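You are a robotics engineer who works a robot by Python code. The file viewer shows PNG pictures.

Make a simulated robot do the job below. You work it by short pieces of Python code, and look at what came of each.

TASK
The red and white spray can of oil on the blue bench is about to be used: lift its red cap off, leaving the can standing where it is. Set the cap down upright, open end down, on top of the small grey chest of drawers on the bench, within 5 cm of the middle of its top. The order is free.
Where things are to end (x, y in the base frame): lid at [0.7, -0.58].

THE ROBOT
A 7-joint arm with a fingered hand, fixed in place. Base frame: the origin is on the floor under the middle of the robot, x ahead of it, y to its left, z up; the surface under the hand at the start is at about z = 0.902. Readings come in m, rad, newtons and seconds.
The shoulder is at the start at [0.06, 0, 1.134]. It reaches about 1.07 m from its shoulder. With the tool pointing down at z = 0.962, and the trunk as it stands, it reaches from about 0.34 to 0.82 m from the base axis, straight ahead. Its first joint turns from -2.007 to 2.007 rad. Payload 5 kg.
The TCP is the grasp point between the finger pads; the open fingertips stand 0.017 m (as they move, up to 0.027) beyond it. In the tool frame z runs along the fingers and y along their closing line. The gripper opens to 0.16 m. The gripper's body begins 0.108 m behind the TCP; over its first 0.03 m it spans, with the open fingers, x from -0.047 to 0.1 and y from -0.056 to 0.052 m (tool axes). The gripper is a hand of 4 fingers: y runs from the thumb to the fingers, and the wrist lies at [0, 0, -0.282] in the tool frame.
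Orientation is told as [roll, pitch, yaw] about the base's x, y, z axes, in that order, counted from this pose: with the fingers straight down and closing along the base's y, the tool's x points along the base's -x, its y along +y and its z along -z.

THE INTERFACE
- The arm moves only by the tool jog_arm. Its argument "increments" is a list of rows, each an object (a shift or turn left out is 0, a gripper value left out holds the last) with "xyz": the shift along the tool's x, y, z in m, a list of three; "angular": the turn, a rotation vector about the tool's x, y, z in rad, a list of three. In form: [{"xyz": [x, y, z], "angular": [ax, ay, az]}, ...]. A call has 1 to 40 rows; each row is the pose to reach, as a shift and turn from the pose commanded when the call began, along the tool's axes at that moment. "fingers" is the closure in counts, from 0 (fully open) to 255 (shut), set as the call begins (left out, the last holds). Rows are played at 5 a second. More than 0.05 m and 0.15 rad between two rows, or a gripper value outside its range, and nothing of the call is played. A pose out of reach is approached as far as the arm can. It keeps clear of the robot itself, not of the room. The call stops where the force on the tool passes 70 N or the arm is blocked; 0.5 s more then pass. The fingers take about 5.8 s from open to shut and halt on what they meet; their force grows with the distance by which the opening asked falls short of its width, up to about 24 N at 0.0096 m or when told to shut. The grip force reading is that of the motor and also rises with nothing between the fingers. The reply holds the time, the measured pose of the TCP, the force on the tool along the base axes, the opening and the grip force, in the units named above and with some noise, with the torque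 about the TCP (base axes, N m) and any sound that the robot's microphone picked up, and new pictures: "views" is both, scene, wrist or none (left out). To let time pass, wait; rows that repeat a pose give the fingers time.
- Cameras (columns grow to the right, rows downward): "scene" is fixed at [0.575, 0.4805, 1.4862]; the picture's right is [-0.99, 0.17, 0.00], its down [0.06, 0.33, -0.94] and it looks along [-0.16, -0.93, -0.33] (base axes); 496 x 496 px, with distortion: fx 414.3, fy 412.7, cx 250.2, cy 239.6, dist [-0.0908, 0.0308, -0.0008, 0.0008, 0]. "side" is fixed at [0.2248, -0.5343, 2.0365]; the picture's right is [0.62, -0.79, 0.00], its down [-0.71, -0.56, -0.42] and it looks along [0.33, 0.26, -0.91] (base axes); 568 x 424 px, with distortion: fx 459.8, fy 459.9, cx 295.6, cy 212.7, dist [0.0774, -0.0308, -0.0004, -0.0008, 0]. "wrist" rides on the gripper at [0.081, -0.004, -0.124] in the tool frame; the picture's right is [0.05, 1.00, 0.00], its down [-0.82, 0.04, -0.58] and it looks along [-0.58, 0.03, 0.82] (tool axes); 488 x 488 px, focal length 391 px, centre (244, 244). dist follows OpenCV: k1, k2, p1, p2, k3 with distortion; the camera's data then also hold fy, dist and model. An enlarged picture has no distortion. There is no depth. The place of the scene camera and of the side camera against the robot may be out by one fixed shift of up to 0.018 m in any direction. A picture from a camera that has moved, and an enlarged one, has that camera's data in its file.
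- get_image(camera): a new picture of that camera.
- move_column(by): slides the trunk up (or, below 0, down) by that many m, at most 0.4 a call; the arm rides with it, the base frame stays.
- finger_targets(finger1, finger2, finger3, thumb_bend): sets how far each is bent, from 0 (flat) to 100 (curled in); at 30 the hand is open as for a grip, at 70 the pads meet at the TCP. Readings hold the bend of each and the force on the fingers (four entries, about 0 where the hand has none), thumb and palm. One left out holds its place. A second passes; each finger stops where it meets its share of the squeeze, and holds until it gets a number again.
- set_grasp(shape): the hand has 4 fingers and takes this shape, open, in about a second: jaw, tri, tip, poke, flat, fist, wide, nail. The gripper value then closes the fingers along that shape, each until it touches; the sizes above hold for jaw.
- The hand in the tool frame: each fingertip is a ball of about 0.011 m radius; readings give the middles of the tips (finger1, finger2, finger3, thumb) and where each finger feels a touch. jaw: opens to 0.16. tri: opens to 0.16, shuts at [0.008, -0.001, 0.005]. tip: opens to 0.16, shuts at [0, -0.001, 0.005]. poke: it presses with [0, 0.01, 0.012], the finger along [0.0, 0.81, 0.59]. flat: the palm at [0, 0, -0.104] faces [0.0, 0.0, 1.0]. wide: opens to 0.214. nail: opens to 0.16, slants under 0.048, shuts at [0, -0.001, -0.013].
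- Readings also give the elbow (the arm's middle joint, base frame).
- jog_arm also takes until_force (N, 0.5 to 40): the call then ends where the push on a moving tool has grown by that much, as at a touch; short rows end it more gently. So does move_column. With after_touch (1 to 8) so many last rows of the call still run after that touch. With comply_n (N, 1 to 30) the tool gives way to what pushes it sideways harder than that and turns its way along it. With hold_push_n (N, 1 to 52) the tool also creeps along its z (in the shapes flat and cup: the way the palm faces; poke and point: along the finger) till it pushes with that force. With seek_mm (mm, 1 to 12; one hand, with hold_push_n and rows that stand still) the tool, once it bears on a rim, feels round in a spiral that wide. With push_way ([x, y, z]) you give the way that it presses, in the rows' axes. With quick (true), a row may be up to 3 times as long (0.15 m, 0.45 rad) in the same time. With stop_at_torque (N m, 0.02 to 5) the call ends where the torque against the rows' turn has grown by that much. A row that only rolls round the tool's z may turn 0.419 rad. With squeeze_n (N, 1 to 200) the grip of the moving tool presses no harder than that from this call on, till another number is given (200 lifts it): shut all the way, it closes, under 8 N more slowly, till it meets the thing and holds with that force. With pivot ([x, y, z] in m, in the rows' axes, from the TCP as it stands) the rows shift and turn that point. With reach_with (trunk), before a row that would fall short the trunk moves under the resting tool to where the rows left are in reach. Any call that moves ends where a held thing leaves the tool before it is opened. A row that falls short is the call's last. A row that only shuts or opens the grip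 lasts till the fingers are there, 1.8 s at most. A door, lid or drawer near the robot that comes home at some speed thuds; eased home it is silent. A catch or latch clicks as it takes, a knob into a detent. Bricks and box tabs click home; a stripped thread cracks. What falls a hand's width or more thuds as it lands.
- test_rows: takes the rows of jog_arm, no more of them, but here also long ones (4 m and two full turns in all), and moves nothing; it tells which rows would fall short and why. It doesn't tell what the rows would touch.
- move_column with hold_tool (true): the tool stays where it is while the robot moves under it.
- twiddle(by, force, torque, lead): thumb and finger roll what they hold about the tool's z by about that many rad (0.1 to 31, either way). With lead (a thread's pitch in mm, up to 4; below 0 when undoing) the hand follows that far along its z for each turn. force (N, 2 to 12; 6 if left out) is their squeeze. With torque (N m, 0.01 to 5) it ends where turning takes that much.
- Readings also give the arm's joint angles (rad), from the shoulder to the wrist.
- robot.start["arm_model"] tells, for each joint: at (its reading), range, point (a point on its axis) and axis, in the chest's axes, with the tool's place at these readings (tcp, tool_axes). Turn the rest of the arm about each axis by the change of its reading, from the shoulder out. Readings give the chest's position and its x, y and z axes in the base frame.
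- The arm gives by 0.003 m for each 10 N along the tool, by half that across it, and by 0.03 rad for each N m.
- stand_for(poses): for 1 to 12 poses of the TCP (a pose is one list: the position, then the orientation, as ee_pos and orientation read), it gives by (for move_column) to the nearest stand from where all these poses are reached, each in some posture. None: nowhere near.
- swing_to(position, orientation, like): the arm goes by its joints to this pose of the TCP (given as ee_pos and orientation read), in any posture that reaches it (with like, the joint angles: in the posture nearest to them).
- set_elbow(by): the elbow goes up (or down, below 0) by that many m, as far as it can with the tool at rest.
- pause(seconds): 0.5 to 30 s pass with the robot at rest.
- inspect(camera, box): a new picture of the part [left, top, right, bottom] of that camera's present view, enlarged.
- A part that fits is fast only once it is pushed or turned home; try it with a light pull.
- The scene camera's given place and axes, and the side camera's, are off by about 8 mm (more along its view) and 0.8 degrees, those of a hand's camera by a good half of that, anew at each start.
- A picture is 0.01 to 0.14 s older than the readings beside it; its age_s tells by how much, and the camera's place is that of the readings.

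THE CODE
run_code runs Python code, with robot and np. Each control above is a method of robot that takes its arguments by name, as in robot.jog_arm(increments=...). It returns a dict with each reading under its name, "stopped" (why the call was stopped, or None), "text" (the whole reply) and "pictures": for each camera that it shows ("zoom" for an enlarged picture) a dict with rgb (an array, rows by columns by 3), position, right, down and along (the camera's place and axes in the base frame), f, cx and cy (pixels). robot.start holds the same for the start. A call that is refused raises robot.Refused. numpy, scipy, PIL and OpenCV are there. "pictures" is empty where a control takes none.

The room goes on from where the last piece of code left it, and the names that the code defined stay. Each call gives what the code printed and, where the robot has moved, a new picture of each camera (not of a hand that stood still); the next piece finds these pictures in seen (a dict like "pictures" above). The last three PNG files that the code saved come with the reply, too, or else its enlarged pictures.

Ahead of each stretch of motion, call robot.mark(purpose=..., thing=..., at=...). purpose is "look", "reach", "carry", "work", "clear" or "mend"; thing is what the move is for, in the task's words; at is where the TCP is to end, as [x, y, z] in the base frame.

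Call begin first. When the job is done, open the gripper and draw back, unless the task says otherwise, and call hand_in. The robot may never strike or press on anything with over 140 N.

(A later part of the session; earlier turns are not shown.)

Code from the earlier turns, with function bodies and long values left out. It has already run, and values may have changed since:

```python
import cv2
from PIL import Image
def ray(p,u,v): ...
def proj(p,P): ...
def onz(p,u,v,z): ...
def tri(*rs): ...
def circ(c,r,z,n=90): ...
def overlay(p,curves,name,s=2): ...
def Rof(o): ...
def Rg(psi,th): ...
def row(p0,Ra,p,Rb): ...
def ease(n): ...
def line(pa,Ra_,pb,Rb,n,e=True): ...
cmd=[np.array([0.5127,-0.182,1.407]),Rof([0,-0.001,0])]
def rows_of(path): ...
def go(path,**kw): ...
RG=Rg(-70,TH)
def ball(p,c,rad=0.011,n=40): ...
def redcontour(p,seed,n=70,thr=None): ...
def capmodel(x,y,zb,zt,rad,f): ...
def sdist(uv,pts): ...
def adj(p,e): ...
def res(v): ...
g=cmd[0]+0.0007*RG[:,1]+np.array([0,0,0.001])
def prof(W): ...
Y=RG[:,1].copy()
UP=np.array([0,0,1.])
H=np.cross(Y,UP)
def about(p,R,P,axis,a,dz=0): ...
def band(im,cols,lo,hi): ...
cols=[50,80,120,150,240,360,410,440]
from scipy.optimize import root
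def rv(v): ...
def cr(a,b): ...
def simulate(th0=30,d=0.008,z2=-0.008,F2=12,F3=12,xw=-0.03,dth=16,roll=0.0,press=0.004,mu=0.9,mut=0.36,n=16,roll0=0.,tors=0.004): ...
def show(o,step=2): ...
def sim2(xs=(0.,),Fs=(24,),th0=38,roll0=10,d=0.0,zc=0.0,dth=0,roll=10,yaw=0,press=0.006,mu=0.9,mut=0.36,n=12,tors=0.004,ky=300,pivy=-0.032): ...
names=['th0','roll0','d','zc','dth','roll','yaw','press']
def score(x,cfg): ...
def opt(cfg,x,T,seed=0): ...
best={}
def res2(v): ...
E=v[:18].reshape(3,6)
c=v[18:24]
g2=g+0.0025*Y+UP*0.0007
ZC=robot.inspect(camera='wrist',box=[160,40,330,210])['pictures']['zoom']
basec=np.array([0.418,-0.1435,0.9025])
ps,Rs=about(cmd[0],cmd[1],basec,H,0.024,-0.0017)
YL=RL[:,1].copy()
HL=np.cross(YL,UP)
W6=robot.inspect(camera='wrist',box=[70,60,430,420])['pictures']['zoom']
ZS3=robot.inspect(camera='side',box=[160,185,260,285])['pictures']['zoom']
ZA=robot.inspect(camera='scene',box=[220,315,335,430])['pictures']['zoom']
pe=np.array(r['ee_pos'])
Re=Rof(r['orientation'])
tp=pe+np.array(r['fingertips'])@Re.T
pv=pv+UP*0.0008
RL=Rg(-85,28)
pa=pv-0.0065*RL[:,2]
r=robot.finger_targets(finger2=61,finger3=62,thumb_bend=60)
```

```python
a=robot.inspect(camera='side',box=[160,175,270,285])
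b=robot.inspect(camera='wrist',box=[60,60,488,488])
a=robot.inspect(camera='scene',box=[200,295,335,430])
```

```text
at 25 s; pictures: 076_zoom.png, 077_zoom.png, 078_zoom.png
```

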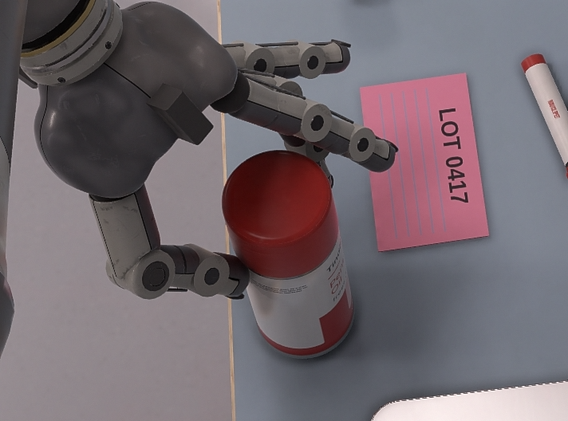

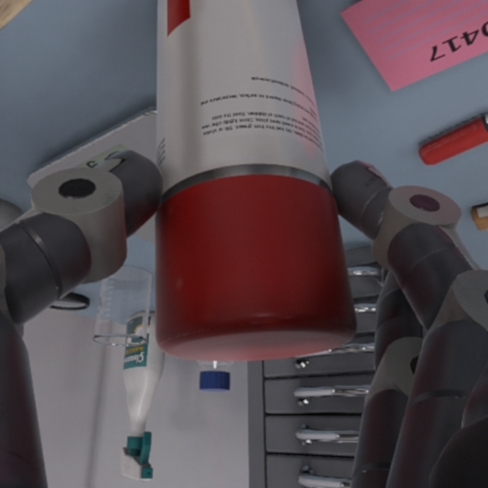

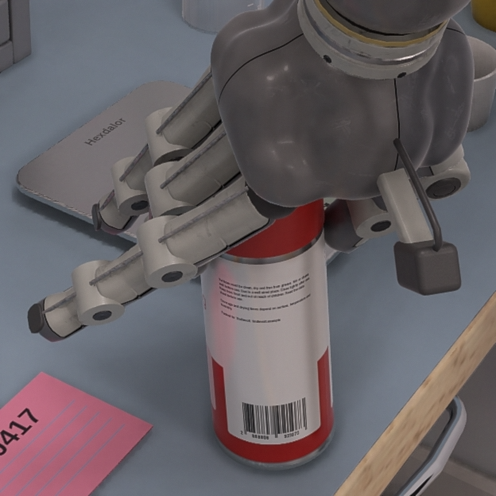

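```python
robot.mark(purpose='mend',thing='spray can of oil',at=pa.tolist())
r=robot.finger_targets(finger3=55,thumb_bend=54);print(r['text'])
```

```text
time_s: 26.1
ee_pos: [0.4177, -0.1332, 1.0295]
orientation: [0.003, -0.489, -1.486]
ft_force: [0.6, 0.2, -1.1]
mean force: [-0.19, 0.14, 0.76]
ft_torque: [-0.02, -0.02, 0.01]
opening: 0.1593
finger_force: 0.0
shape: fingers
bend: [0.0, 49.0, 35.0, 53.0]
finger forces: [0.0, 0.1, 0.1, 0.0, 0.0, 0.0]
fingertips: [[0.0299, 0.1251, -0.0152], [0.0004, 0.0519, 0.0079], [-0.0299, 0.0776, 0.0119], [-0.0004, -0.0449, 0.0039]]
joint angles: [1.419, 0.801, 1.766, 2.347, -1.801, 1.848, 0.265]
elbow: [0.1403, -0.2616, 1.4055]
trunk travel left (down, up): [-0.743, 0.247]
chest position: [0.0011, 0.0002, 1.1332]
chest axes: [[1.0, 0.0, 0.0], [0.0, 1.0, 0.0], [0.0, 0.0, 1.0]]
at 26 s; pictures: scene, wrist, side
```

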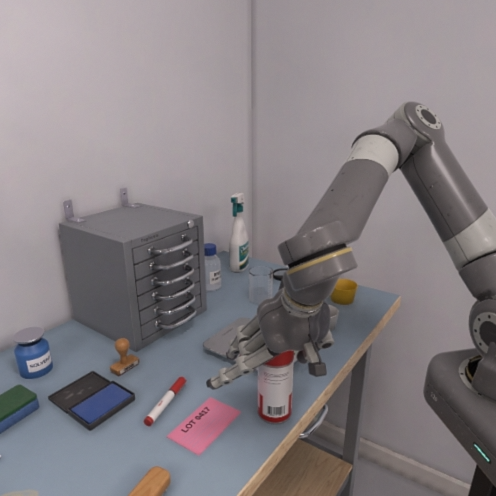

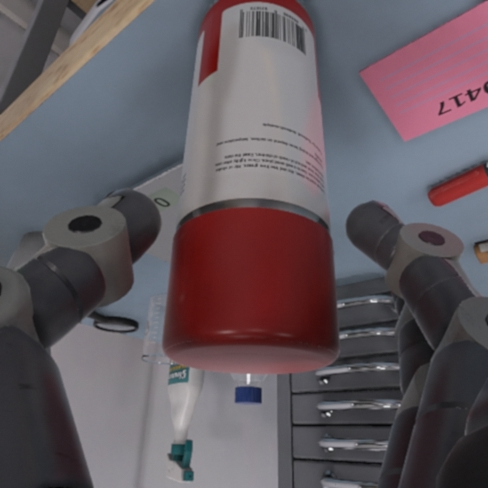

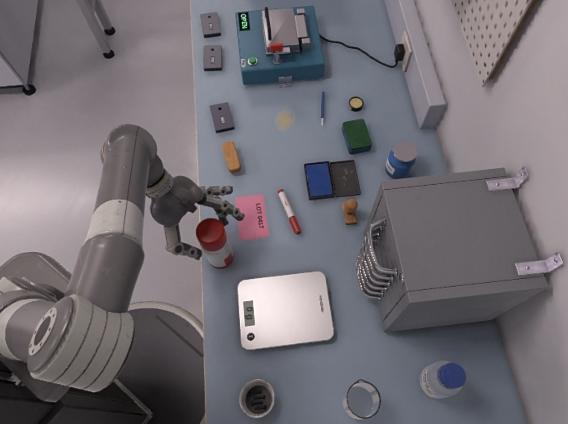

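```python
robot.mark(purpose='reach',thing='spray can of oil',at=pa.tolist())
r=robot.finger_targets(finger2=59,finger3=61,thumb_bend=56);print(r['text'])
b=robot.inspect(camera='wrist',box=[100,100,440,440])
a=robot.inspect(camera='side',box=[160,175,270,285])
```

```text
time_s: 27.3
ee_pos: [0.4178, -0.1332, 1.0293]
orientation: [0.005, -0.489, -1.486]
ft_force: [1.1, -0.1, -0.4]
mean force: [0.62, 0.23, 0.48]
ft_torque: [-0.02, 0.02, -0.01]
opening: 0.1555
finger_force: 8.9
shape: fingers
bend: [0.0, 55.0, 50.0, 56.0]
finger forces: [0.0, 9.4, 0.0, 0.0, 8.8, 0.0]
fingertips: [[0.0299, 0.1251, -0.0152], [0.0004, 0.0401, 0.0084], [-0.0299, 0.0483, 0.014], [0.0004, -0.0407, 0.0049]]
touch: [-, [-0.002, 0.0328, 0.0097], -, [-0.0027, -0.0318, 0.0058]]
joint angles: [1.419, 0.801, 1.766, 2.347, -1.801, 1.848, 0.265]
elbow: [0.1403, -0.2616, 1.4055]
trunk travel left (down, up): [-0.743, 0.247]
chest position: [0.0012, 0.0002, 1.1332]
chest axes: [[1.0, 0.0, -0.0002], [0.0, 1.0, 0.0], [0.0002, 0.0, 1.0]]
at 27 s; pictures: scene, wrist, side, 082_zoom.png, 083_zoom.png
```

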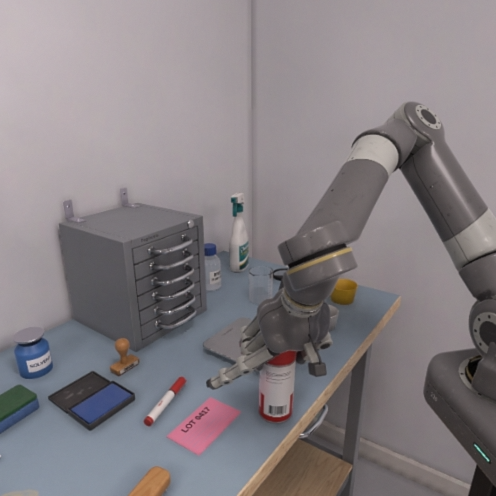

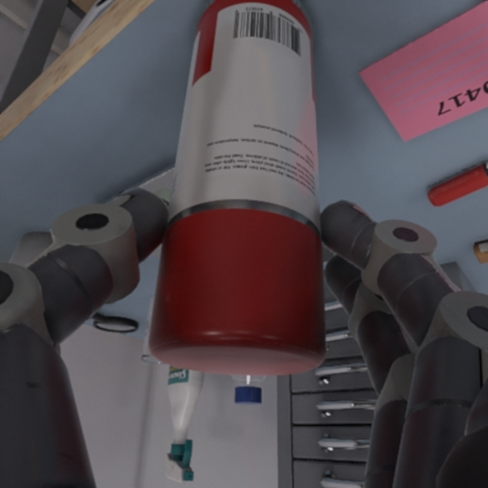

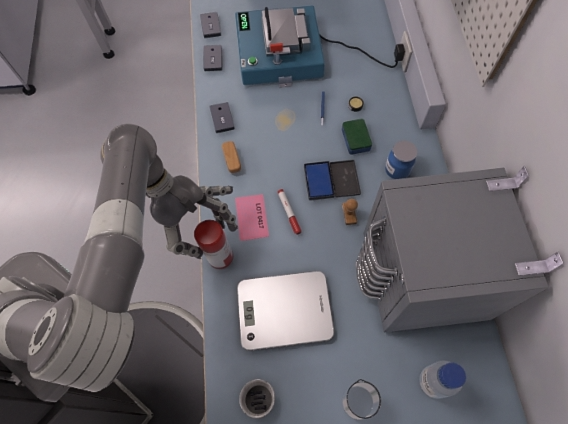

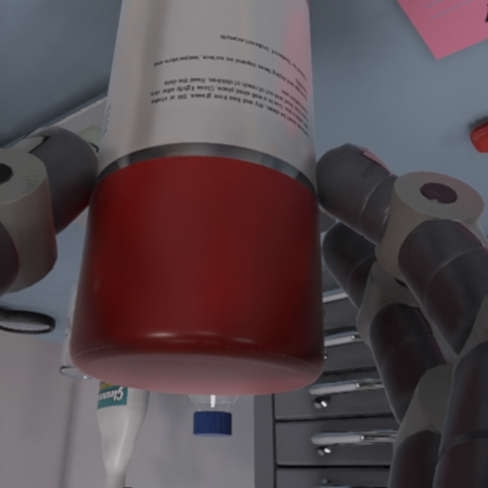

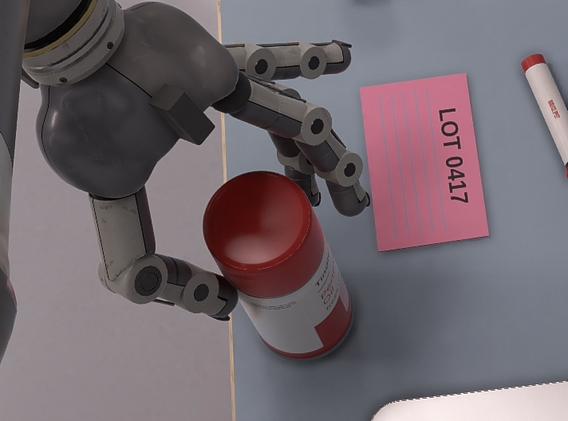

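```python
r=robot.finger_targets(finger3=55);print(r['text'])
def heights(r):
    pe=np.array(r['ee_pos']);Re=Rof(r['orientation']);tp=pe+np.array(r['fingertips'])@Re.T
    d=tp-[basec[0],basec[1],c[2]]
    print('tips h,y,up (mm)',(np.c_[d@HL,d@YL,d[:,2]]*1e3).round(1).tolist()[1:])
    print('F h,y,up',(np.array([HL,YL,UP])@r['ft_force']).round(1),'T',(np.array([HL,YL,UP])@r['ft_torque']).round(2))
heights(r)
```

```text
time_s: 28.5
ee_pos: [0.4176, -0.1333, 1.0291]
orientation: [0.003, -0.488, -1.486]
ft_force: [-0.2, -0.3, -0.5]
mean force: [0.25, -0.06, 0.17]
ft_torque: [0.05, 0.03, 0.01]
opening: 0.1534
finger_force: 4.1
shape: fingers
bend: [0.0, 53.0, 51.0, 56.0]
finger forces: [0.0, 4.0, 0.1, 0.0, 4.3, 0.0]
fingertips: [[0.0299, 0.1251, -0.0152], [0.0006, 0.0426, 0.0079], [-0.0303, 0.0475, 0.009], [0.0, -0.0405, 0.0037]]
touch: [-, [-0.0016, 0.0341, 0.0087], -, [-0.0029, -0.029, 0.0049]]
joint angles: [1.419, 0.801, 1.765, 2.347, -1.801, 1.848, 0.265]
elbow: [0.1403, -0.2616, 1.4055]
trunk travel left (down, up): [-0.743, 0.247]
chest position: [0.0011, 0.0002, 1.1332]
chest axes: [[1.0, 0.0, -0.0001], [0.0, 1.0, 0.0], [0.0001, 0.0, 1.0]]
tips h,y,up (mm) [[-7.0, 43.1, -8.9], [20.8, 47.9, 4.7], [-8.5, -40.0, -5.1]]
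F h,y,up [ 0.3 -0.2 -0.5] T [-0.03  0.05  0.01]
at 28 s; pictures: scene, wrist, side
```

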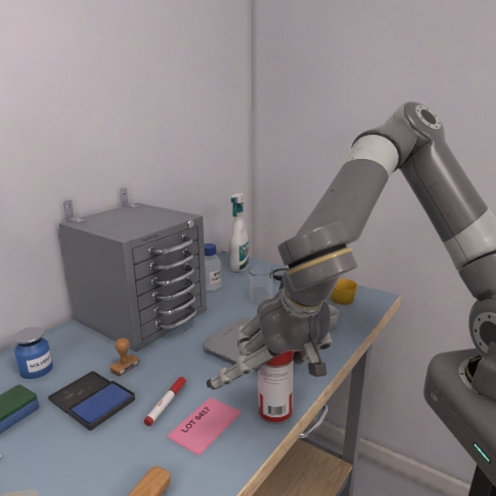

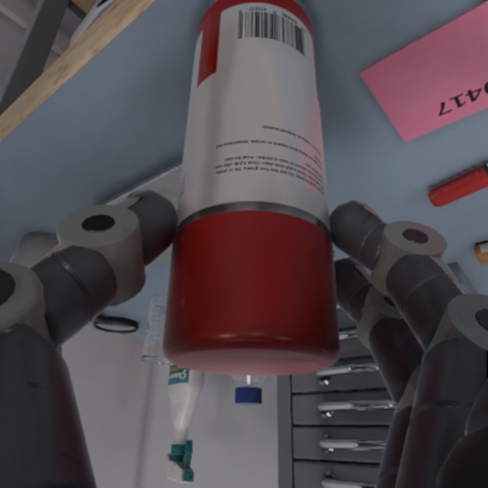

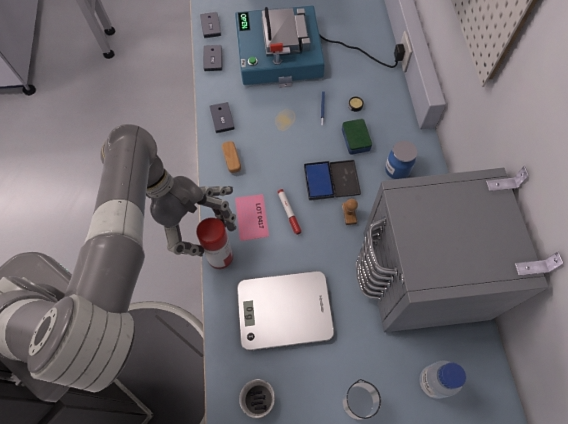

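```python
r=robot.finger_targets(finger2=66,finger3=68,thumb_bend=57);print(r['text']);heights(r)
b=robot.inspect(camera='wrist',box=[100,100,440,440])
```

```text
time_s: 29.4
ee_pos: [0.4175, -0.1331, 1.0298]
orientation: [0.006, -0.49, -1.485]
ft_force: [-0.3, 0.7, 1.9]
mean force: [0.36, 0.66, 0.59]
ft_torque: [-0.05, -0.1, 0.04]
opening: 0.1544
finger_force: 12.8
shape: fingers
bend: [0.0, 54.0, 56.0, 56.0]
finger forces: [0.0, 5.5, 7.0, 0.0, 13.5, 0.0]
fingertips: [[0.0299, 0.1251, -0.0152], [0.0006, 0.0411, 0.0089], [-0.0309, 0.0375, 0.0104], [0.0007, -0.0409, 0.0044]]
touch: [-, [-0.002, 0.0331, 0.0093], [-0.0261, 0.0299, 0.0071], [-0.0026, -0.0306, 0.005]]
joint angles: [1.421, 0.801, 1.768, 2.349, -1.803, 1.848, 0.265]
elbow: [0.1403, -0.2616, 1.4055]
trunk travel left (down, up): [-0.743, 0.247]
chest position: [0.0009, 0.0002, 1.1332]
chest axes: [[1.0, 0.0, 0.0001], [0.0, 1.0, 0.0], [-0.0001, 0.0, 1.0]]
tips h,y,up (mm) [[-6.8, 41.6, -8.9], [21.7, 37.9, 4.5], [-8.9, -40.5, -5.5]]
F h,y,up [-0.7 -0.2  1.9] T [ 0.1  -0.06  0.04]
at 29 s; pictures: scene, wrist, side, 088_zoom.png
```

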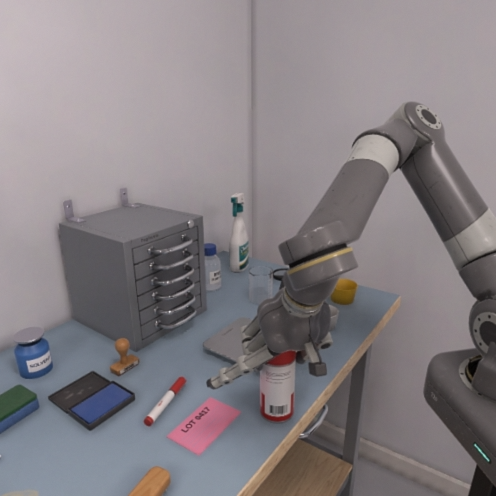

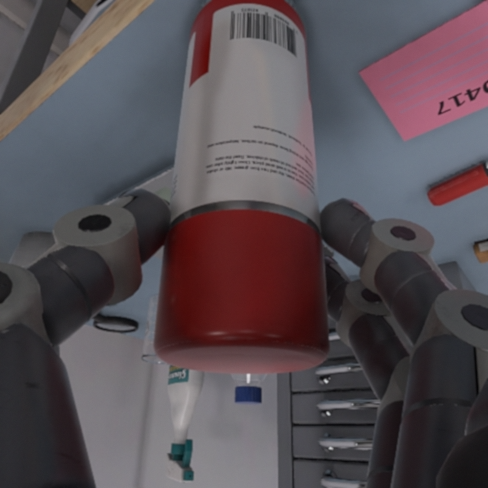

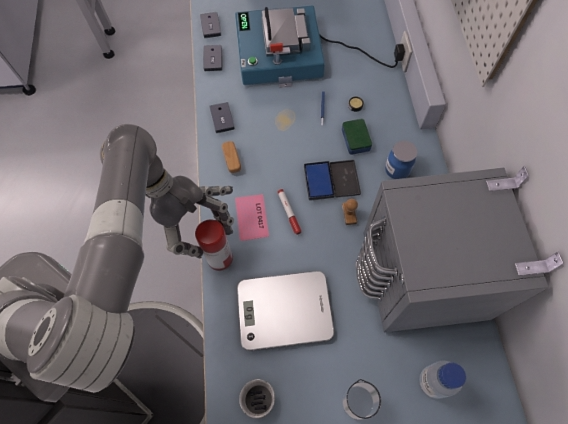

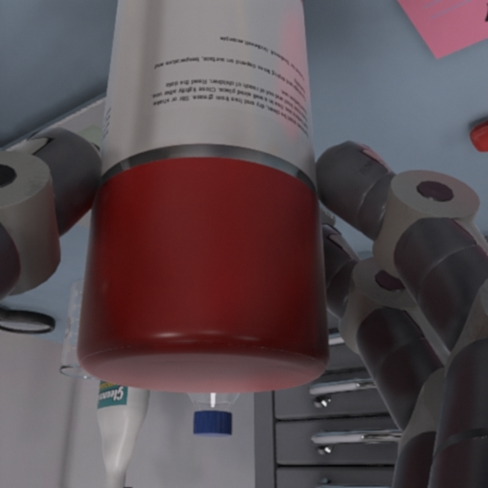

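```python
for Fs in ((6,7),(11,12)):
  for dth,roll,press in ((10,5,.004),(10,7,.005),(14,9,.007)):
    print(Fs,dth,roll,press);show(sim2(xs=(0,-.03),Fs=Fs,th0=26.5,roll0=-0.8,d=.0078,zc=-.0072,dth=dth,roll=roll,yaw=-dth*.15,press=press,pivy=0.,ky=750,mu=1.0),4)
```

```text
(6, 7) 10 5 0.004
V -0.1 [-5.7 -9.1  4.3] [0 0 0] tilt [ 0.  -0.  -0.3] F [ 0.2 -0.1  0.1] T [-0.04  0.01  0.03] [ 0.  -0.1] 0.0
V 3.7 [-6.3 -9.1  4.9] [0 1 1] tilt [ 0.2 -0.4 -0.6] F [-0.7 -1.9  3.9] T [-0.33  0.2   0.02] [ 0.2 -0.1] 0.0
V 5.9 [-7.3 -9.2  5.7] [1 1 1] tilt [ 0.5 -0.7 -0.6] F [-0.9 -3.3  7.5] T [-0.56  0.27  0.03] [ 0.2 -0.1] 0.0
V 7.0 [-8.3 -9.3  6.5] [1 1 1] tilt [ 1.3 -1.3 -0.8] F [-1.6 -3.6  8.3] T [-0.66  0.32  0.  ] [0.9 1.5] 0.0
(6, 7) 10 7 0.005
V -0.1 [-5.7 -9.1  4.3] [0 0 0] tilt [ 0.  -0.  -0.3] F [ 0.2 -0.1  0.1] T [-0.04  0.01  0.03] [ 0.  -0.1] 0.0
V 4.1 [-6.5 -9.   4.9] [0 1 0] tilt [ 0.3 -0.4 -0.6] F [-0.7 -2.4  5. ] T [-0.42  0.2   0.03] [ 0.2 -0.1] 0.0
V 6.4 [-8.  -9.   5.8] [1 1 1] tilt [ 0.6 -0.7 -0.6] F [-0.9 -3.9  9.5] T [-0.7   0.27  0.03] [0.2 0. ] 0.0
V 7.5 [-9.5 -9.   6.6] [1 1 1] tilt [ 1.7 -1.4 -0.6] F [-1.6 -4.4 10.4] T [-0.8   0.31 -0.  ] [0.9 2. ] 0.0
(6, 7) 14 9 0.007
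V -0.1 [-5.7 -9.1  4.3] [0 0 0] tilt [ 0.  -0.  -0.3] F [ 0.2 -0.1  0.1] T [-0.04  0.01  0.03] [ 0.  -0.1] 0.0
V 5.0 [-6.8 -9.   5.2] [1 1 1] tilt [ 0.4 -0.6 -0.6] F [-0.7 -2.9  7.1] T [-0.52  0.24  0.03] [ 0.2 -0.1] 0.0
V 6.7 [-9.7 -9.2  6.4] [1 1 1] tilt [ 0.8 -0.9 -0.4] F [-0.7 -4.3 12.3] T [-0.77  0.28  0.03] [0.1 0.1] 0.0
V 7.9 [-12.1  -9.5   7.5] [1 1 1] tilt [ 1.9 -1.6  0. ] F [-1.8 -5.1 12.4] T [-0.9   0.34 -0.  ] [0.6 2.2] 0.0
(11, 12) 10 5 0.004
V -0.3 [-5.7 -9.1  4.3] [0 0 0] tilt [ 0.1 -0.1 -0.7] F [ 0.4 -0.1  0.2] T [-0.06  0.01  0.02] [ 0.1 -0.3] 0.0
V 3.5 [-6.3 -9.1  4.8] [0 1 0] tilt [ 0.3 -0.5 -1.1] F [-0.8 -1.9  4.1] T [-0.34  0.22  0.02] [ 0.3 -0.3] 0.0
V 6.6 [-6.9 -9.2  5.4] [0 1 1] tilt [ 0.6 -0.9 -1.3] F [-1.6 -3.6  8.3] T [-0.61  0.37  0.02] [ 0.5 -0.1] 0.0
V 8.0 [-7.4 -9.3  5.9] [1 1 1] tilt [ 1.8 -1.9 -1.6] F [-2.4 -4.  10.2] T [-0.71  0.44 -0.01] [1.9 2. ] 0.0
(11, 12) 10 7 0.005
V -0.3 [-5.7 -9.1  4.3] [0 0 0] tilt [ 0.1 -0.1 -0.7] F [ 0.4 -0.1  0.2] T [-0.06  0.01  0.02] [ 0.1 -0.3] 0.0
V 3.7 [-6.5 -9.   4.9] [0 1 0] tilt [ 0.4 -0.5 -1. ] F [-0.7 -2.4  5.3] T [-0.43  0.22  0.03] [ 0.3 -0.3] 0.0
V 7.3 [-7.2 -9.   5.5] [0 1 1] tilt [ 0.8 -1.  -1.2] F [-1.6 -4.5 10.7] T [-0.79  0.37  0.02] [ 0.4 -0.1] 0.0
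V 8.7 [-8.  -9.   6.1] [1 1 1] tilt [ 2.3 -2.  -1.5] F [-2.5 -5.1 13.1] T [-0.92  0.44 -0.01] [1.8 2.6] 0.0
(11, 12) 14 9 0.007
V -0.3 [-5.7 -9.1  4.3] [0 0 0] tilt [ 0.1 -0.1 -0.7] F [ 0.4 -0.1  0.2] T [-0.06  0.01  0.02] [ 0.1 -0.3] 0.0
V 5.1 [-6.7 -9.   5.1] [0 1 0] tilt [ 0.5 -0.7 -1.1] F [-1.  -3.1  7.4] T [-0.54  0.28  0.03] [ 0.3 -0.3] 0.0
V 8.6 [-8.1 -9.1  6.1] [1 1 1] tilt [ 1.  -1.2 -1. ] F [-1.7 -5.6 14.6] T [-0.96  0.42  0.03] [ 0.3 -0.1] 0.0
V 10.2 [-9.7 -9.2  7. ] [1 1 1] tilt [ 2.6 -2.3 -1.1] F [-2.8 -6.5 16.9] T [-1.13  0.49 -0.01] [1.6 2.8] 0.0
at 29 s; pictures: none, as the robot has not moved
```

```python
def lever(dth,roll,yaw,press,dy=0.,dh=0.):
    Q=rv(np.radians(roll*HL-dth*YL+yaw*UP));return pv+Q@(pa-pv)-UP*press+YL*dy+HL*dh,Q@RL
L0=np.zeros(6);L1=np.array([8,5,-1.2,.004,0,0])
path=[lever(*(L0+(L1-L0)*k)) for k in ease(7)]
robot.mark(purpose='work',thing='red cap of the spray can',at=path[-1][0].tolist())
r=go(path);heights(r)
b=robot.inspect(camera='wrist',box=[130,140,390,400])
a=robot.inspect(camera='scene',box=[220,315,335,430])
a=robot.inspect(camera='side',box=[165,185,265,280])
```

```text
time_s: 31.4
ee_pos: [0.4174, -0.132, 1.0272]
orientation: [0.105, -0.624, -1.56]
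ft_force: [-1.3, -0.7, 4.5]
ft_torque: [0.03, 0.24, -0.01]
opening: 0.157
finger_force: 11.4
shape: fingers
bend: [0.0, 55.0, 57.0, 55.0]
finger forces: [0.1, 4.5, 6.8, 0.0, 10.5, 0.1]
fingertips: [[0.0299, 0.1251, -0.0152], [-0.0009, 0.0394, 0.0088], [-0.0302, 0.0356, 0.0095], [0.0003, -0.0432, 0.0038]]
touch: [-, [-0.001, 0.031, 0.0093], [-0.0274, 0.0283, 0.0074], [-0.0019, -0.0339, 0.0067]]
joint angles: [1.344, 0.733, 1.719, 2.419, -1.892, 1.85, 0.445]
elbow: [0.156, -0.2392, 1.4263]
joints allow a turn about the tool's z of: [3.142, -3.491]
trunk travel left (down, up): [-0.743, 0.247]
chest position: [0.0008, 0.0001, 1.1332]
chest axes: [[1.0, 0.0, 0.0002], [0.0, 1.0, 0.0001], [-0.0002, -0.0001, 1.0]]
stopped None cmd [ 0.4166 -0.1323  1.0251]
tips h,y,up (mm) [[-5.0, 40.1, -6.9], [19.0, 34.6, 9.4], [-10.2, -42.4, -10.5]]
F h,y,up [ 0.6 -1.4  4.5] T [-0.24  0.05 -0.01]
at 31 s; pictures: scene, wrist, side, 091_zoom.png, 092_zoom.png, 093_zoom.png
```

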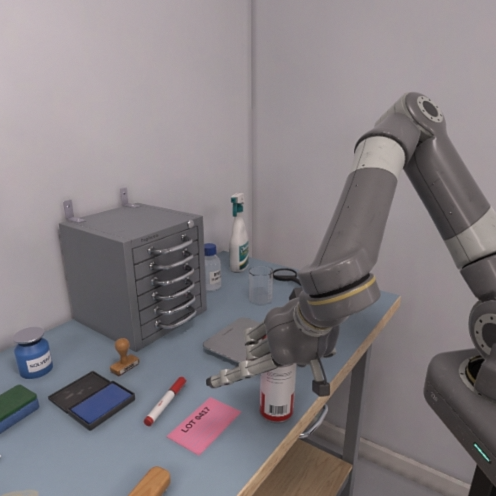

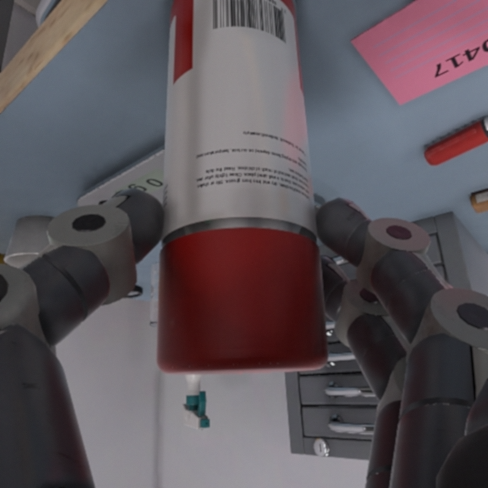

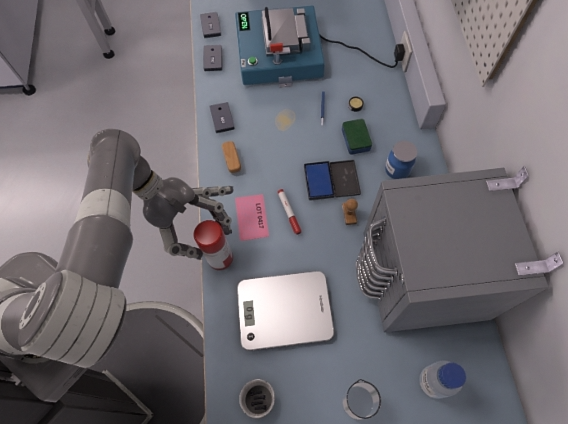

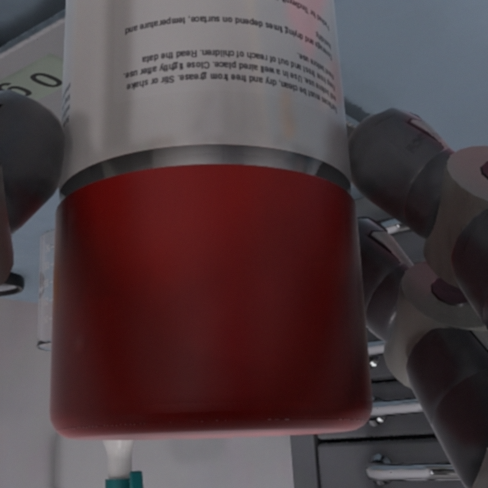

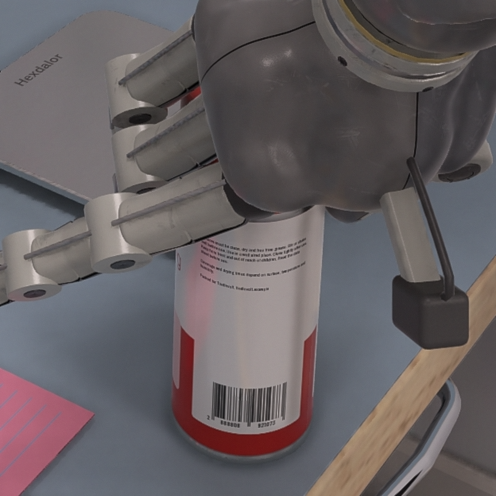

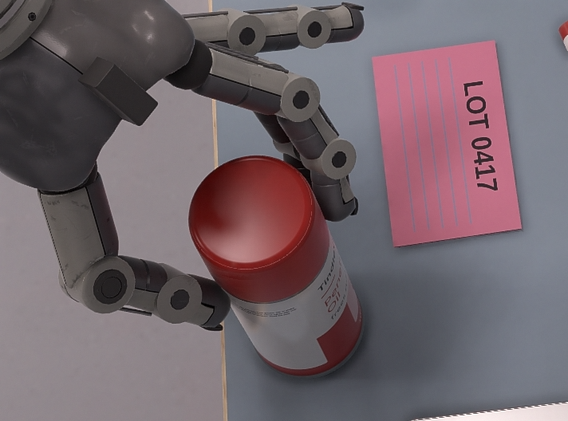

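```python
for mu in (.4,.5,.65,.8):
    print(mu);show(sim2(xs=(0,-.03),Fs=(4.5,6),th0=26.5,roll0=-0.8,d=.0078,zc=-.0072,dth=8,roll=5,yaw=-1.2,press=.004,pivy=0.,ky=750,mu=mu)[-1:],1)
cfgs={'T23':(dict(xs=(0,-.03),Fs=(11,13),mu=.65),[26,-1,.0075,-.007,14,8,-2,.005]),
      'T123':(dict(xs=(.03,0,-.03),Fs=(8,8,8),mu=.65),[15,8.7,-.001,.0003,10,9,-3,.0055])}
for k,(cfg,x) in cfgs.items():
    best[k]=opt(cfg,x,25);print(k,best[k]);o=sim2(**cfg,**dict(zip(names,best[k][0])),pivy=0.);show(o,3);print(o[-1]['fn'])
```

```text
0.4
V 2.7 [-11.3  -9.7   6.3] [1 1 1] tilt [ 0.6 -0.5 -0. ] F [-0.5 -2.   3. ] T [-0.36  0.14  0.01] [0.  0.4] 0.0
0.5
V 3.4 [-10.8  -9.5   6.4] [1 1 1] tilt [ 0.6 -0.6 -0.1] F [-0.6 -2.3  3.8] T [-0.41  0.16  0.01] [0.1 0.4] 0.0
0.65
V 4.4 [-10.1  -9.3   6.4] [1 1 1] tilt [ 0.7 -0.6 -0.2] F [-0.7 -2.7  5.2] T [-0.49  0.19  0.01] [0.1 0.4] 0.0
0.8
V 5.3 [-9.4 -9.2  6.3] [1 1 1] tilt [ 0.8 -0.8 -0.4] F [-0.9 -3.2  6.4] T [-0.57  0.22  0.01] [0.2 0.5] 0.0
T23 (array([26.3009, -1.1914,  0.0085, -0.0063, 13.5431, 10.0214, -1.4868,
        0.0068]), np.float64(7.3744865412465295), 115)
V -0.3 [-4.5 -8.5  4.8] [0 0 0] tilt [ 0.1 -0.1 -0.9] F [ 0.4 -0.1  0.2] T [-0.06  0.01  0.02] [ 0.1 -0.4] 0.0
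V 4.0 [-5.4 -8.4  5.4] [0 1 0] tilt [ 0.4 -0.5 -1.1] F [-0.8 -2.6  5.3] T [-0.46  0.21  0.02] [ 0.3 -0.3] 0.0
V 6.6 [-6.7 -8.4  6.3] [1 1 1] tilt [ 0.8 -0.9 -1. ] F [-1.3 -4.4 10. ] T [-0.77  0.3   0.02] [ 0.3 -0.2] 0.0
V 7.4 [-9.3 -8.4  7.2] [1 1 1] tilt [ 1.1 -1.1 -0.7] F [-1.4 -5.2 13.2] T [-0.93  0.34  0.  ] [0.2 0. ] 0.0
V 7.5 [-10.7  -8.7   7.8] [1 1 1] tilt [ 2.8 -2.  -0.5] F [-2.3 -5.3 13.4] T [-0.95  0.38 -0.02] [1.5 3.5] 0.0
[29.7226 11.3923 16.9195]
T123 (array([15.    ,  8.5172,  0.0006,  0.0005,  8.8801, 11.0516, -1.826 ,
        0.0065]), np.float64(9.32966827213421), 112)
V -2.4 [-4.6 -4.6  5.1 11.1] [0 0 0 0] tilt [ 0.1 -0.  -0. ] F [-0.1  0.5  0.3] T [-0.01  0.02  0.  ] [ 0. -0.] 0.0
V 2.8 [-5.4 -5.   5.4 11.7] [0 1 1 0] tilt [ 0.5 -0.3 -0.3] F [-1.  -1.7  5.7] T [-0.42  0.25  0.01] [0.2 0. ] 0.0
V 7.1 [-6.1 -5.6  5.8 12.2] [1 1 1 0] tilt [ 0.8 -0.6 -0.6] F [-1.8 -3.9 11.2] T [-0.81  0.42  0.02] [0.4 0.1] 0.0
V 8.7 [-8.1 -6.6  6.2 12.8] [1 1 1 1] tilt [ 1.1 -0.8 -0.7] F [-2.1 -5.2 15.2] T [-1.05  0.51  0.03] [0.4 0.1] 0.0
V 9.2 [-9.5 -7.3  6.4 13.3] [1 1 1 0] tilt [ 2.5 -1.7 -1. ] F [-2.9 -6.  15.8] T [-1.13  0.58  0.01] [2. 3.] 0.0
[30.9963 10.608   8.5279 13.8636]
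at 31 s; pictures: none, as the robot has not moved
```

```python
W7=seen['wrist']
za=robot.inspect(camera='wrist',box=[145,195,230,280])['pictures']['zoom']
zb=robot.inspect(camera='wrist',box=[265,195,350,280])['pictures']['zoom']
zc=robot.inspect(camera='side',box=[180,210,250,275])['pictures']['zoom']
def bright(z,n):
    im=(255*(z['rgb']/255.)**0.6).astype(np.uint8);Image.fromarray(cv2.resize(im,None,fx=2,fy=2,interpolation=cv2.INTER_CUBIC)).save(n)
bright(za,'a.png');bright(zb,'b.png');bright(zc,'c.png')
```

```text
at 31 s; pictures: a.png, b.png, c.png
```

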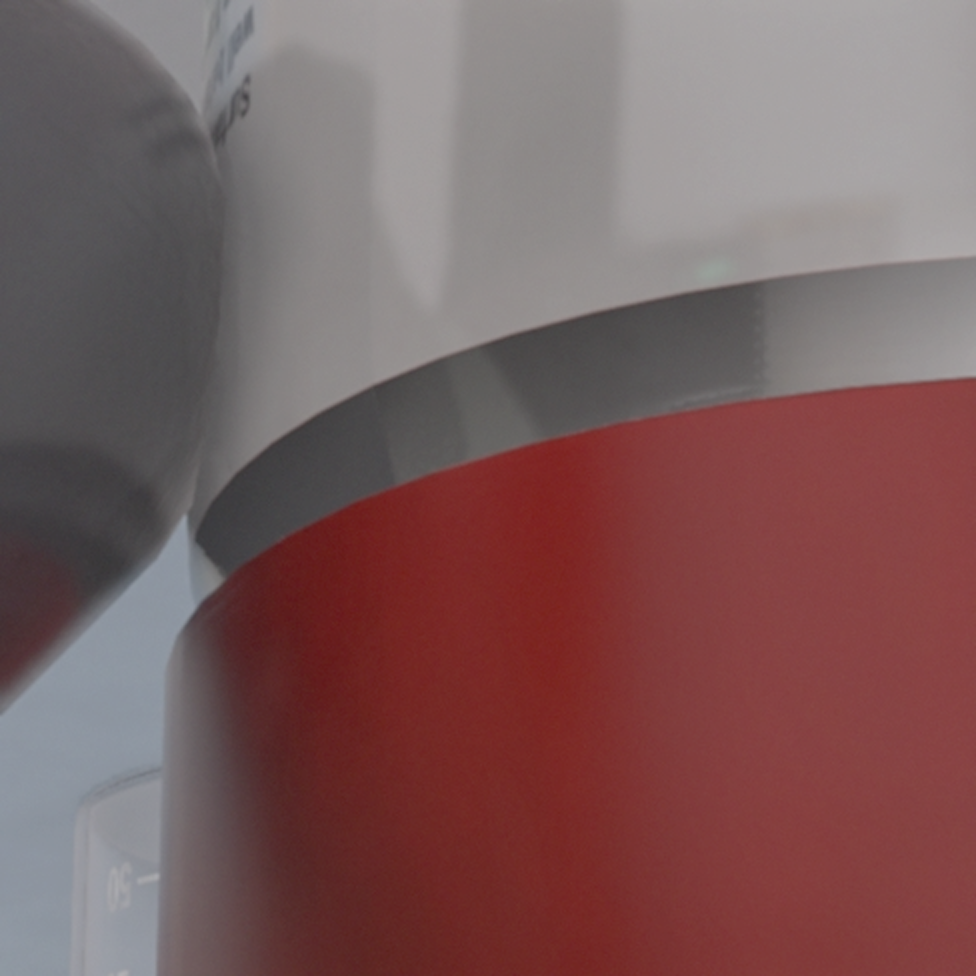

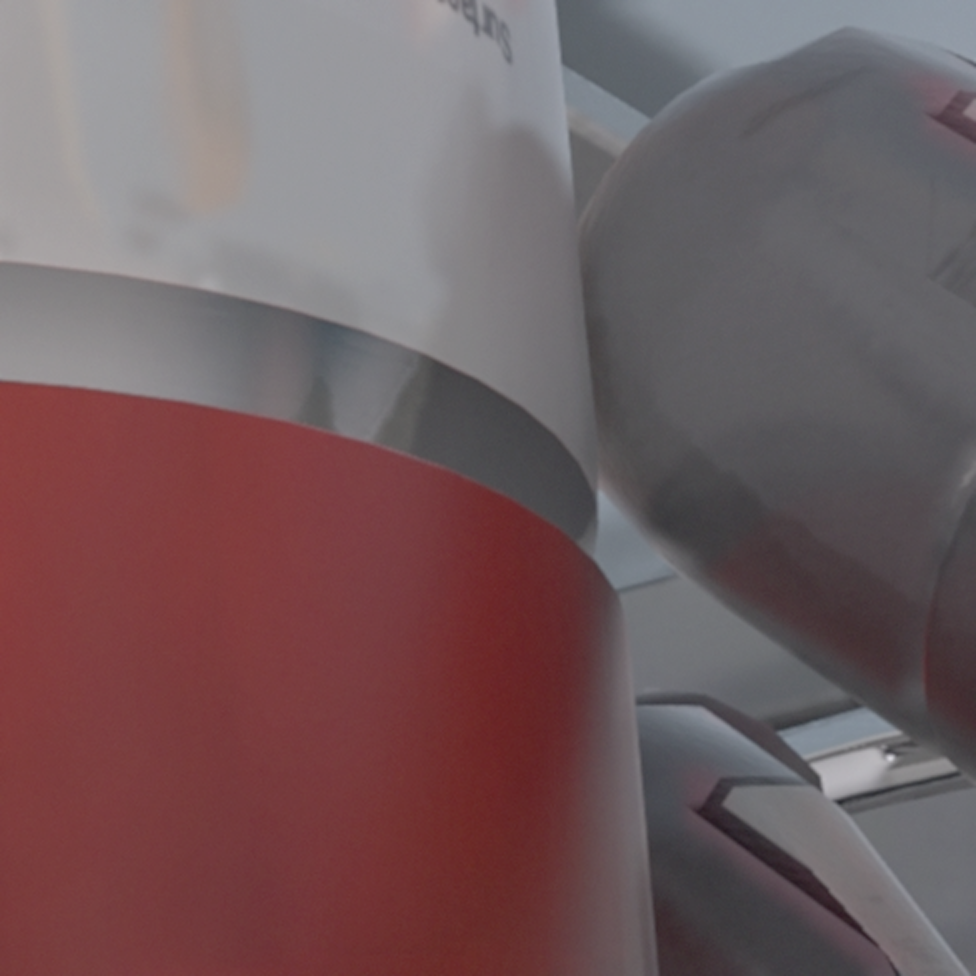

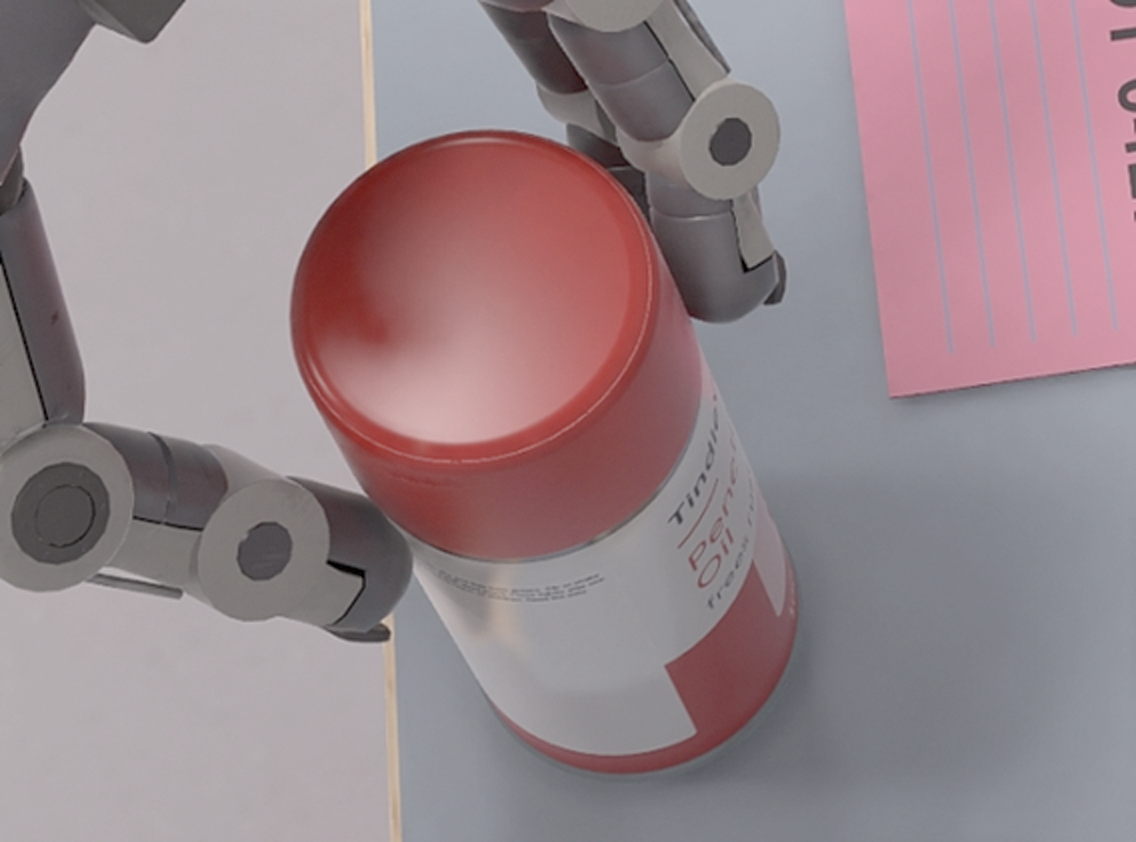

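```python
def sim3(th0=38,roll0=4,d=-0.008,z2=-0.002,dth=8,roll=6,yaw=0,press=0.003,xs=(.03,0),Fs=(12,12),mu=0.7,muc=0.5,mut=0.36,n=12,tors=0.004,ky=400):
    m_=len(xs)+1
    Rh0=rv(np.array([np.radians(roll0),0,0]))@Rg(0,th0)
    rad=np.array([.011]+[.0092]*len(xs));rad2=np.r_[rad,rad];mus=np.r_[[mu]*m_,[muc]*m_]
    tl=np.array([[0,-.042,.004]]+[[x,.040,.0065] for x in xs])
    p0=np.array([-d,0,z2])-Rh0@np.array([0,.040,.0065]);p0[1]=0;piv=p0+Rh0@np.array([0,0,.0065])
    def geo(P,pb,Rb):
        q=(P-pb)@Rb;L=np.hypot(q[:,0],q[:,1])[:,None];e=q[:,:2]/L
        A=np.vstack([np.c_[e*.032,np.maximum(q[:,2],0)],np.c_[e*.0315,np.minimum(q[:,2],-.0032)]])
        D=np.vstack([q,q])-A;l=np.linalg.norm(D,axis=1)
        return rad2-l,(D/l[:,None])@Rb.T,q[:,2]
    for _ in range(40):
        pen=geo(p0+tl@Rh0.T,np.zeros(3),np.eye(3))[0].reshape(2,-1).max(0);tl[:,1]+=np.sign(tl[:,1])*(pen-.0006)
    ang=np.linspace(0,2*np.pi,16,endpoint=False);B=np.stack([.031*np.cos(ang),.031*np.sin(ang),np.full(16,-.128)],1)
    kn,kt,kb=2e4,2e4,2e4
    K=np.array([[8000,6000,8000]]+[[8000,ky,8000]]*len(xs));Fa=np.array([[0,sum(Fs),0]]+[[0,-F,0] for F in Fs])
    P0=p0+tl@Rh0.T
    st=dict(ft=np.zeros((2*m_,3)),fb=np.zeros((16,2)),Rb=np.eye(3),pb=np.zeros(3),Rh=Rh0,P=np.vstack([P0,P0]),Bw=B.copy(),tq=np.zeros(2*m_))
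    def f(u,pc,Rcmd,keep=False):
        u=u*1e-3
        pb=u[:3];Rb=rv(u[3:6]*20);ph=pc+u[6:9];Rh=rv(u[9:12]*20)@Rcmd;df=u[12:].reshape(m_,3)
        P=ph+(tl+df)@Rh.T;pen,nn,hz=geo(P,pb,Rb);P=np.vstack([P,P]);ax=Rb[:,2]
        fn=kn*np.maximum(pen,0);C=P-nn*rad2[:,None]
        sl=(st['pb']+((C-pb)@Rb)@st['Rb'].T)-(st['P']+((C-P)@Rh)@st['Rh'].T)
        ft=st['ft']+kt*sl;ft-=nn*(ft*nn).sum(1)[:,None]
        dR=Rh@st['Rh'].T-Rb@st['Rb'].T;w=np.array([dR[2,1]-dR[1,2],dR[0,2]-dR[2,0],dR[1,0]-dR[0,1]])/2
        tq=st['tq']+kt*tors*(nn@w)*3
        m=np.sqrt((ft**2).sum(1)+tq**2)+1e-9;s=np.minimum(1,mus*fn/m);ft=ft*s[:,None];tq=tq*s
        F=ft-nn*fn[:,None];T=(nn*(tq*tors)[:,None]).sum(0)
        Bw=pb+B@Rb.T;pen=-.128-Bw[:,2];N=kb*(pen+np.sqrt(pen**2+1e-11))/2
        fb=st['fb']-kb*.3*(Bw-st['Bw'])[:,:2];m=np.linalg.norm(fb,axis=1)+1e-9;fb=fb*np.minimum(1,mut*N/m)[:,None]
        Fb=np.c_[fb,N]
        r1=F.sum(0)+Fb.sum(0)+[0,0,-2.5]
        r2=cr(C-pb,F).sum(0)+cr(Bw-pb,Fb).sum(0)+np.array([.16*ax[1],-.16*ax[0],0])+T
        Fh=-F.sum(0);Th=-cr(C-ph,F).sum(0)-T
        r3=Fh@Rcmd-(u[6:9]@Rcmd)*np.array([6600,6600,3300])
        r4=Th-u[9:12]*20/0.03
        r5=-(F[:m_]+F[m_:])@Rh-df*K+Fa
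        if keep:
            st.update(ft=ft,fb=fb,Rb=Rb,pb=pb,Rh=Rh,P=P,Bw=Bw,tq=tq)
            return dict(V=(F@ax)[:m_].sum(),hz=hz*1e3,s=(s<1)&(fn>0),tilt=np.degrees(u[3:6]*20),Fh=Fh,Th=Th,base=(pb-.128*ax)[:2]*1e3,fn=fn)
        return np.r_[r1,r2*20,r3,r4*20,r5.ravel()]
    u=np.zeros(12+3*m_);out=[]
    for k in range(n+1):
        s=k/n
        Q=rv(np.radians(np.array([roll,-dth,yaw]))*s)
        pc=piv+Q@(p0-piv)-UP*press*s;Rcmd=Q@Rh0
        so=root(f,u,args=(pc,Rcmd),method='lm',options=dict(maxiter=900,xtol=1e-4,eps=1e-10));u=so.x
        o=f(u,pc,Rcmd,True);o['err']=np.abs(so.fun).max();out.append(o)
    return out
def score(x,cfg):
    tot=0
    for dz,muc in ((-.0008,.45),(.0008,.65)):
        y=x.copy();y[3]+=dz
        o=sim3(*y,muc=muc,n=5,**cfg);pen=0;b=-50
        for k in o:
            pen=max(pen,max(0,np.hypot(*k['tilt'][:2])-4)+10*(k['err']>.3));b=max(b,k['V']-pen)
        tot+=b/2
    return tot-0.015*(abs(x[4])+abs(x[5])+abs(x[6]))-0.3*max(0,x[0]+x[4]-56)
sig=np.array([5,1.5,.003,.001,3,2,3,.001])
best['tri']=opt({},[38,5,-.008,-.001,9,7,0,.003],50);print(best['tri'])
for muc in (.45,.65):
    o=sim3(*best['tri'][0],muc=muc);show(o,2);print(o[-1]['fn'])
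```

```text
(array([15.8986,  2.6969, -0.005 , -0.0024,  7.8833, 11.8469, -2.1082,
        0.0035]), np.float64(8.270852125936996), 133)
V 3.7 [ -4.  -11.   -2.5] [0 0 0 0 0 0] tilt [-0.  -0.   0.7] F [ 0.1  0.5 -0.2] T [ 0.1   0.03 -0.02] [ 0.2 -0. ] 0.0
V 3.7 [ -4.4 -11.   -2.2] [1 0 0 0 1 1] tilt [ 0.2 -0.1  0.5] F [-0.3 -0.7  1.6] T [-0.18  0.11  0.02] [ 0.3 -0. ] 0.0
V 5.6 [ -5.1 -11.1  -1.8] [1 0 0 1 1 1] tilt [ 0.5 -0.2  0.2] F [-0.5 -1.8  3.3] T [-0.38  0.15  0.02] [0.5 0. ] 0.0
V 7.3 [ -6.  -11.2  -1.4] [1 0 1 1 1 1] tilt [ 0.8 -0.3  0. ] F [-0.6 -2.6  5. ] T [-0.54  0.16  0.02] [0.7 0.2] 0.0
V 8.0 [ -7.4 -11.3  -0.9] [0 0 1 1 1 0] tilt [ 1.1 -0.4 -0.1] F [-0.7 -3.   6.1] T [-0.62  0.18  0.02] [0.8 0.7] 0.0
V 8.0 [ -9.  -11.5  -0.1] [0 0 1 1 1 0] tilt [ 1.2 -0.4 -0.2] F [-0.7 -3.3  6.9] T [-0.66  0.18  0.01] [0.9 1. ] 0.0
V 8.0 [-10.6 -11.8   0.5] [0 0 1 1 1 0] tilt [ 1.5 -0.4 -0.2] F [-0.8 -3.6  7.6] T [-0.71  0.19  0.01] [1.1 1.6] 0.0
[ 0.      0.     14.2547 27.96   13.3712  0.    ]
V 3.7 [ -4.  -11.   -2.5] [0 0 0 0 0 0] tilt [-0.  -0.   0.7] F [ 0.1  0.5 -0.2] T [ 0.1   0.03 -0.02] [ 0.2 -0. ] 0.0
V 3.7 [ -4.4 -11.   -2.2] [1 0 0 0 1 1] tilt [ 0.2 -0.2  0.5] F [-0.4 -0.7  1.7] T [-0.18  0.12  0.01] [ 0.3 -0. ] 0.0
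V 6.0 [ -4.9 -11.   -1.8] [1 0 0 1 1 1] tilt [ 0.5 -0.3  0.2] F [-0.6 -2.   3.7] T [-0.42  0.17  0.02] [0.5 0. ] 0.0
V 7.6 [ -5.5 -11.1  -1.4] [1 0 1 1 1 1] tilt [ 0.9 -0.4  0. ] F [-0.6 -2.9  5.8] T [-0.59  0.19  0.03] [0.7 0.4] 0.0
V 8.8 [ -6.3 -11.1  -0.7] [0 0 1 1 1 0] tilt [ 1.2 -0.5 -0.1] F [-0.6 -3.7  7.9] T [-0.75  0.19  0.03] [0.8 0.6] 0.0
V 8.7 [ -7.4 -11.1   0.3] [0 0 1 1 1 0] tilt [ 1.3 -0.5 -0.2] F [-0.4 -4.1  9.6] T [-0.84  0.17  0.04] [0.8 0.7] 0.0
V 9.0 [ -8.8 -11.1   1.1] [0 0 1 1 1 0] tilt [ 1.4 -0.5 -0.3] F [-0.4 -4.6 10.8] T [-0.93  0.18  0.04] [0.9 0.7] 0.0
[ 0.      0.     14.2139 29.3197 13.4492  0.    ]
at 31 s; pictures: none, as the robot has not moved
```

```python
cfgj=dict(xs=(.03,0,-.03),Fs=(8,8,8))
best['jaw']=opt(cfgj,[16,2.7,0,-.0024,8,12,0,.005],55);print(best['jaw'])
for muc in (.45,.65):
    o=sim3(*best['jaw'][0],muc=muc,**cfgj);show(o,2);print(o[-1]['fn'])
```

```text
(array([ 1.8633,  1.5001,  0.0006, -0.0037, 17.3817, 12.3665, -0.3948,
        0.0068]), np.float64(10.031251170036326), 129)
V 5.0 [-3.4 -5.1 -3.7 -3.1] [0 0 0 0 0 1 0 1] tilt [-0.  0. -0.] F [-0.2  0.2 -0.3] T [0.05 0.02 0.01] [ 0. -0.] 0.0
V 4.7 [-4.  -5.8 -3.5 -2.6] [1 0 1 0 1 1 1 1] tilt [ 0.3 -0.4 -0.3] F [-1.4 -1.1  2.5] T [-0.24  0.28 -0.  ] [0.5 0.2] 0.0
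V 7.4 [-5.2 -7.1 -3.4 -2. ] [1 0 1 1 1 1 1 1] tilt [ 0.9 -0.9 -0.5] F [-1.9 -1.8  4.8] T [-0.38  0.38 -0.  ] [1.4 0.9] 0.0
V 9.2 [-6.7 -8.6 -3.3 -1.4] [0 0 1 1 1 1 1 1] tilt [ 1.6 -1.4 -0.5] F [-2.2 -2.5  6.8] T [-0.5   0.44 -0.  ] [2.2 1.8] 0.0
V 9.2 [ -8.8 -10.3  -3.4  -0.5] [0 0 1 1 1 1 1 0] tilt [ 2.  -1.8 -0.5] F [-2.4 -2.8  7.7] T [-0.54  0.47 -0.  ] [2.7 2.4] 0.0
V 8.8 [-11.  -12.   -3.4   0.3] [0 0 1 1 1 1 1 0] tilt [ 2.4 -2.2 -0.3] F [-2.5 -3.1  8.6] T [-0.58  0.49  0.  ] [3.1 3.1] 0.0
V 8.8 [-13.2 -13.8  -3.6   0.8] [0 0 1 1 1 1 1 0] tilt [ 3.  -2.9 -0.3] F [-2.8 -3.3  9.5] T [-0.61  0.51  0.  ] [4.  4.2] 0.0
[ 0.      0.      1.3258 14.199  26.9761 12.2966  6.2472  0.    ]
V 5.3 [-3.4 -5.  -3.7 -3.1] [0 0 0 0 0 0 0 0] tilt [-0. -0.  0.] F [-0.   0.2 -0.3] T [ 0.05  0.02 -0.  ] [ 0. -0.] 0.0
V 5.5 [-3.9 -5.6 -3.5 -2.6] [1 0 1 1 1 1 1 1] tilt [ 0.4 -0.5 -0.3] F [-1.5 -1.2  2.8] T [-0.24  0.31 -0.  ] [0.6 0.3] 0.0
V 8.0 [-4.8 -6.6 -3.3 -1.9] [1 0 1 1 1 1 1 1] tilt [ 1.  -1.  -0.4] F [-2.1 -2.1  5.7] T [-0.42  0.43 -0.  ] [1.4 1. ] 0.0
V 10.2 [-5.8 -7.9 -3.  -0.6] [1 0 1 1 1 1 1 0] tilt [ 1.4 -1.2 -0.2] F [-2.3 -3.   8.4] T [-0.59  0.48  0.  ] [1.6 1.3] 0.0
V 10.7 [-7.2 -9.2 -2.7  0.9] [0 0 1 1 1 1 1 0] tilt [ 1.7 -1.3  0. ] F [-2.4 -3.6 10.6] T [-0.72  0.51  0.  ] [1.5 1.4] 0.0
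V 11.4 [ -9.  -10.7  -2.4   2. ] [0 0 1 1 1 1 1 0] tilt [ 1.9 -1.5  0.3] F [-2.8 -4.3 12. ] T [-0.82  0.57  0.01] [1.5 1.6] 0.0
V 11.3 [-11.  -12.2  -2.2   2.9] [0 0 1 1 1 1 1 0] tilt [ 2.2 -1.8  0.6] F [-3.1 -4.7 13.3] T [-0.89  0.62  0.01] [1.6 2.1] 0.0
[ 0.      0.      7.0186 14.7915 28.5189 12.6459  1.3109  0.    ]
at 31 s; pictures: none, as the robot has not moved
```

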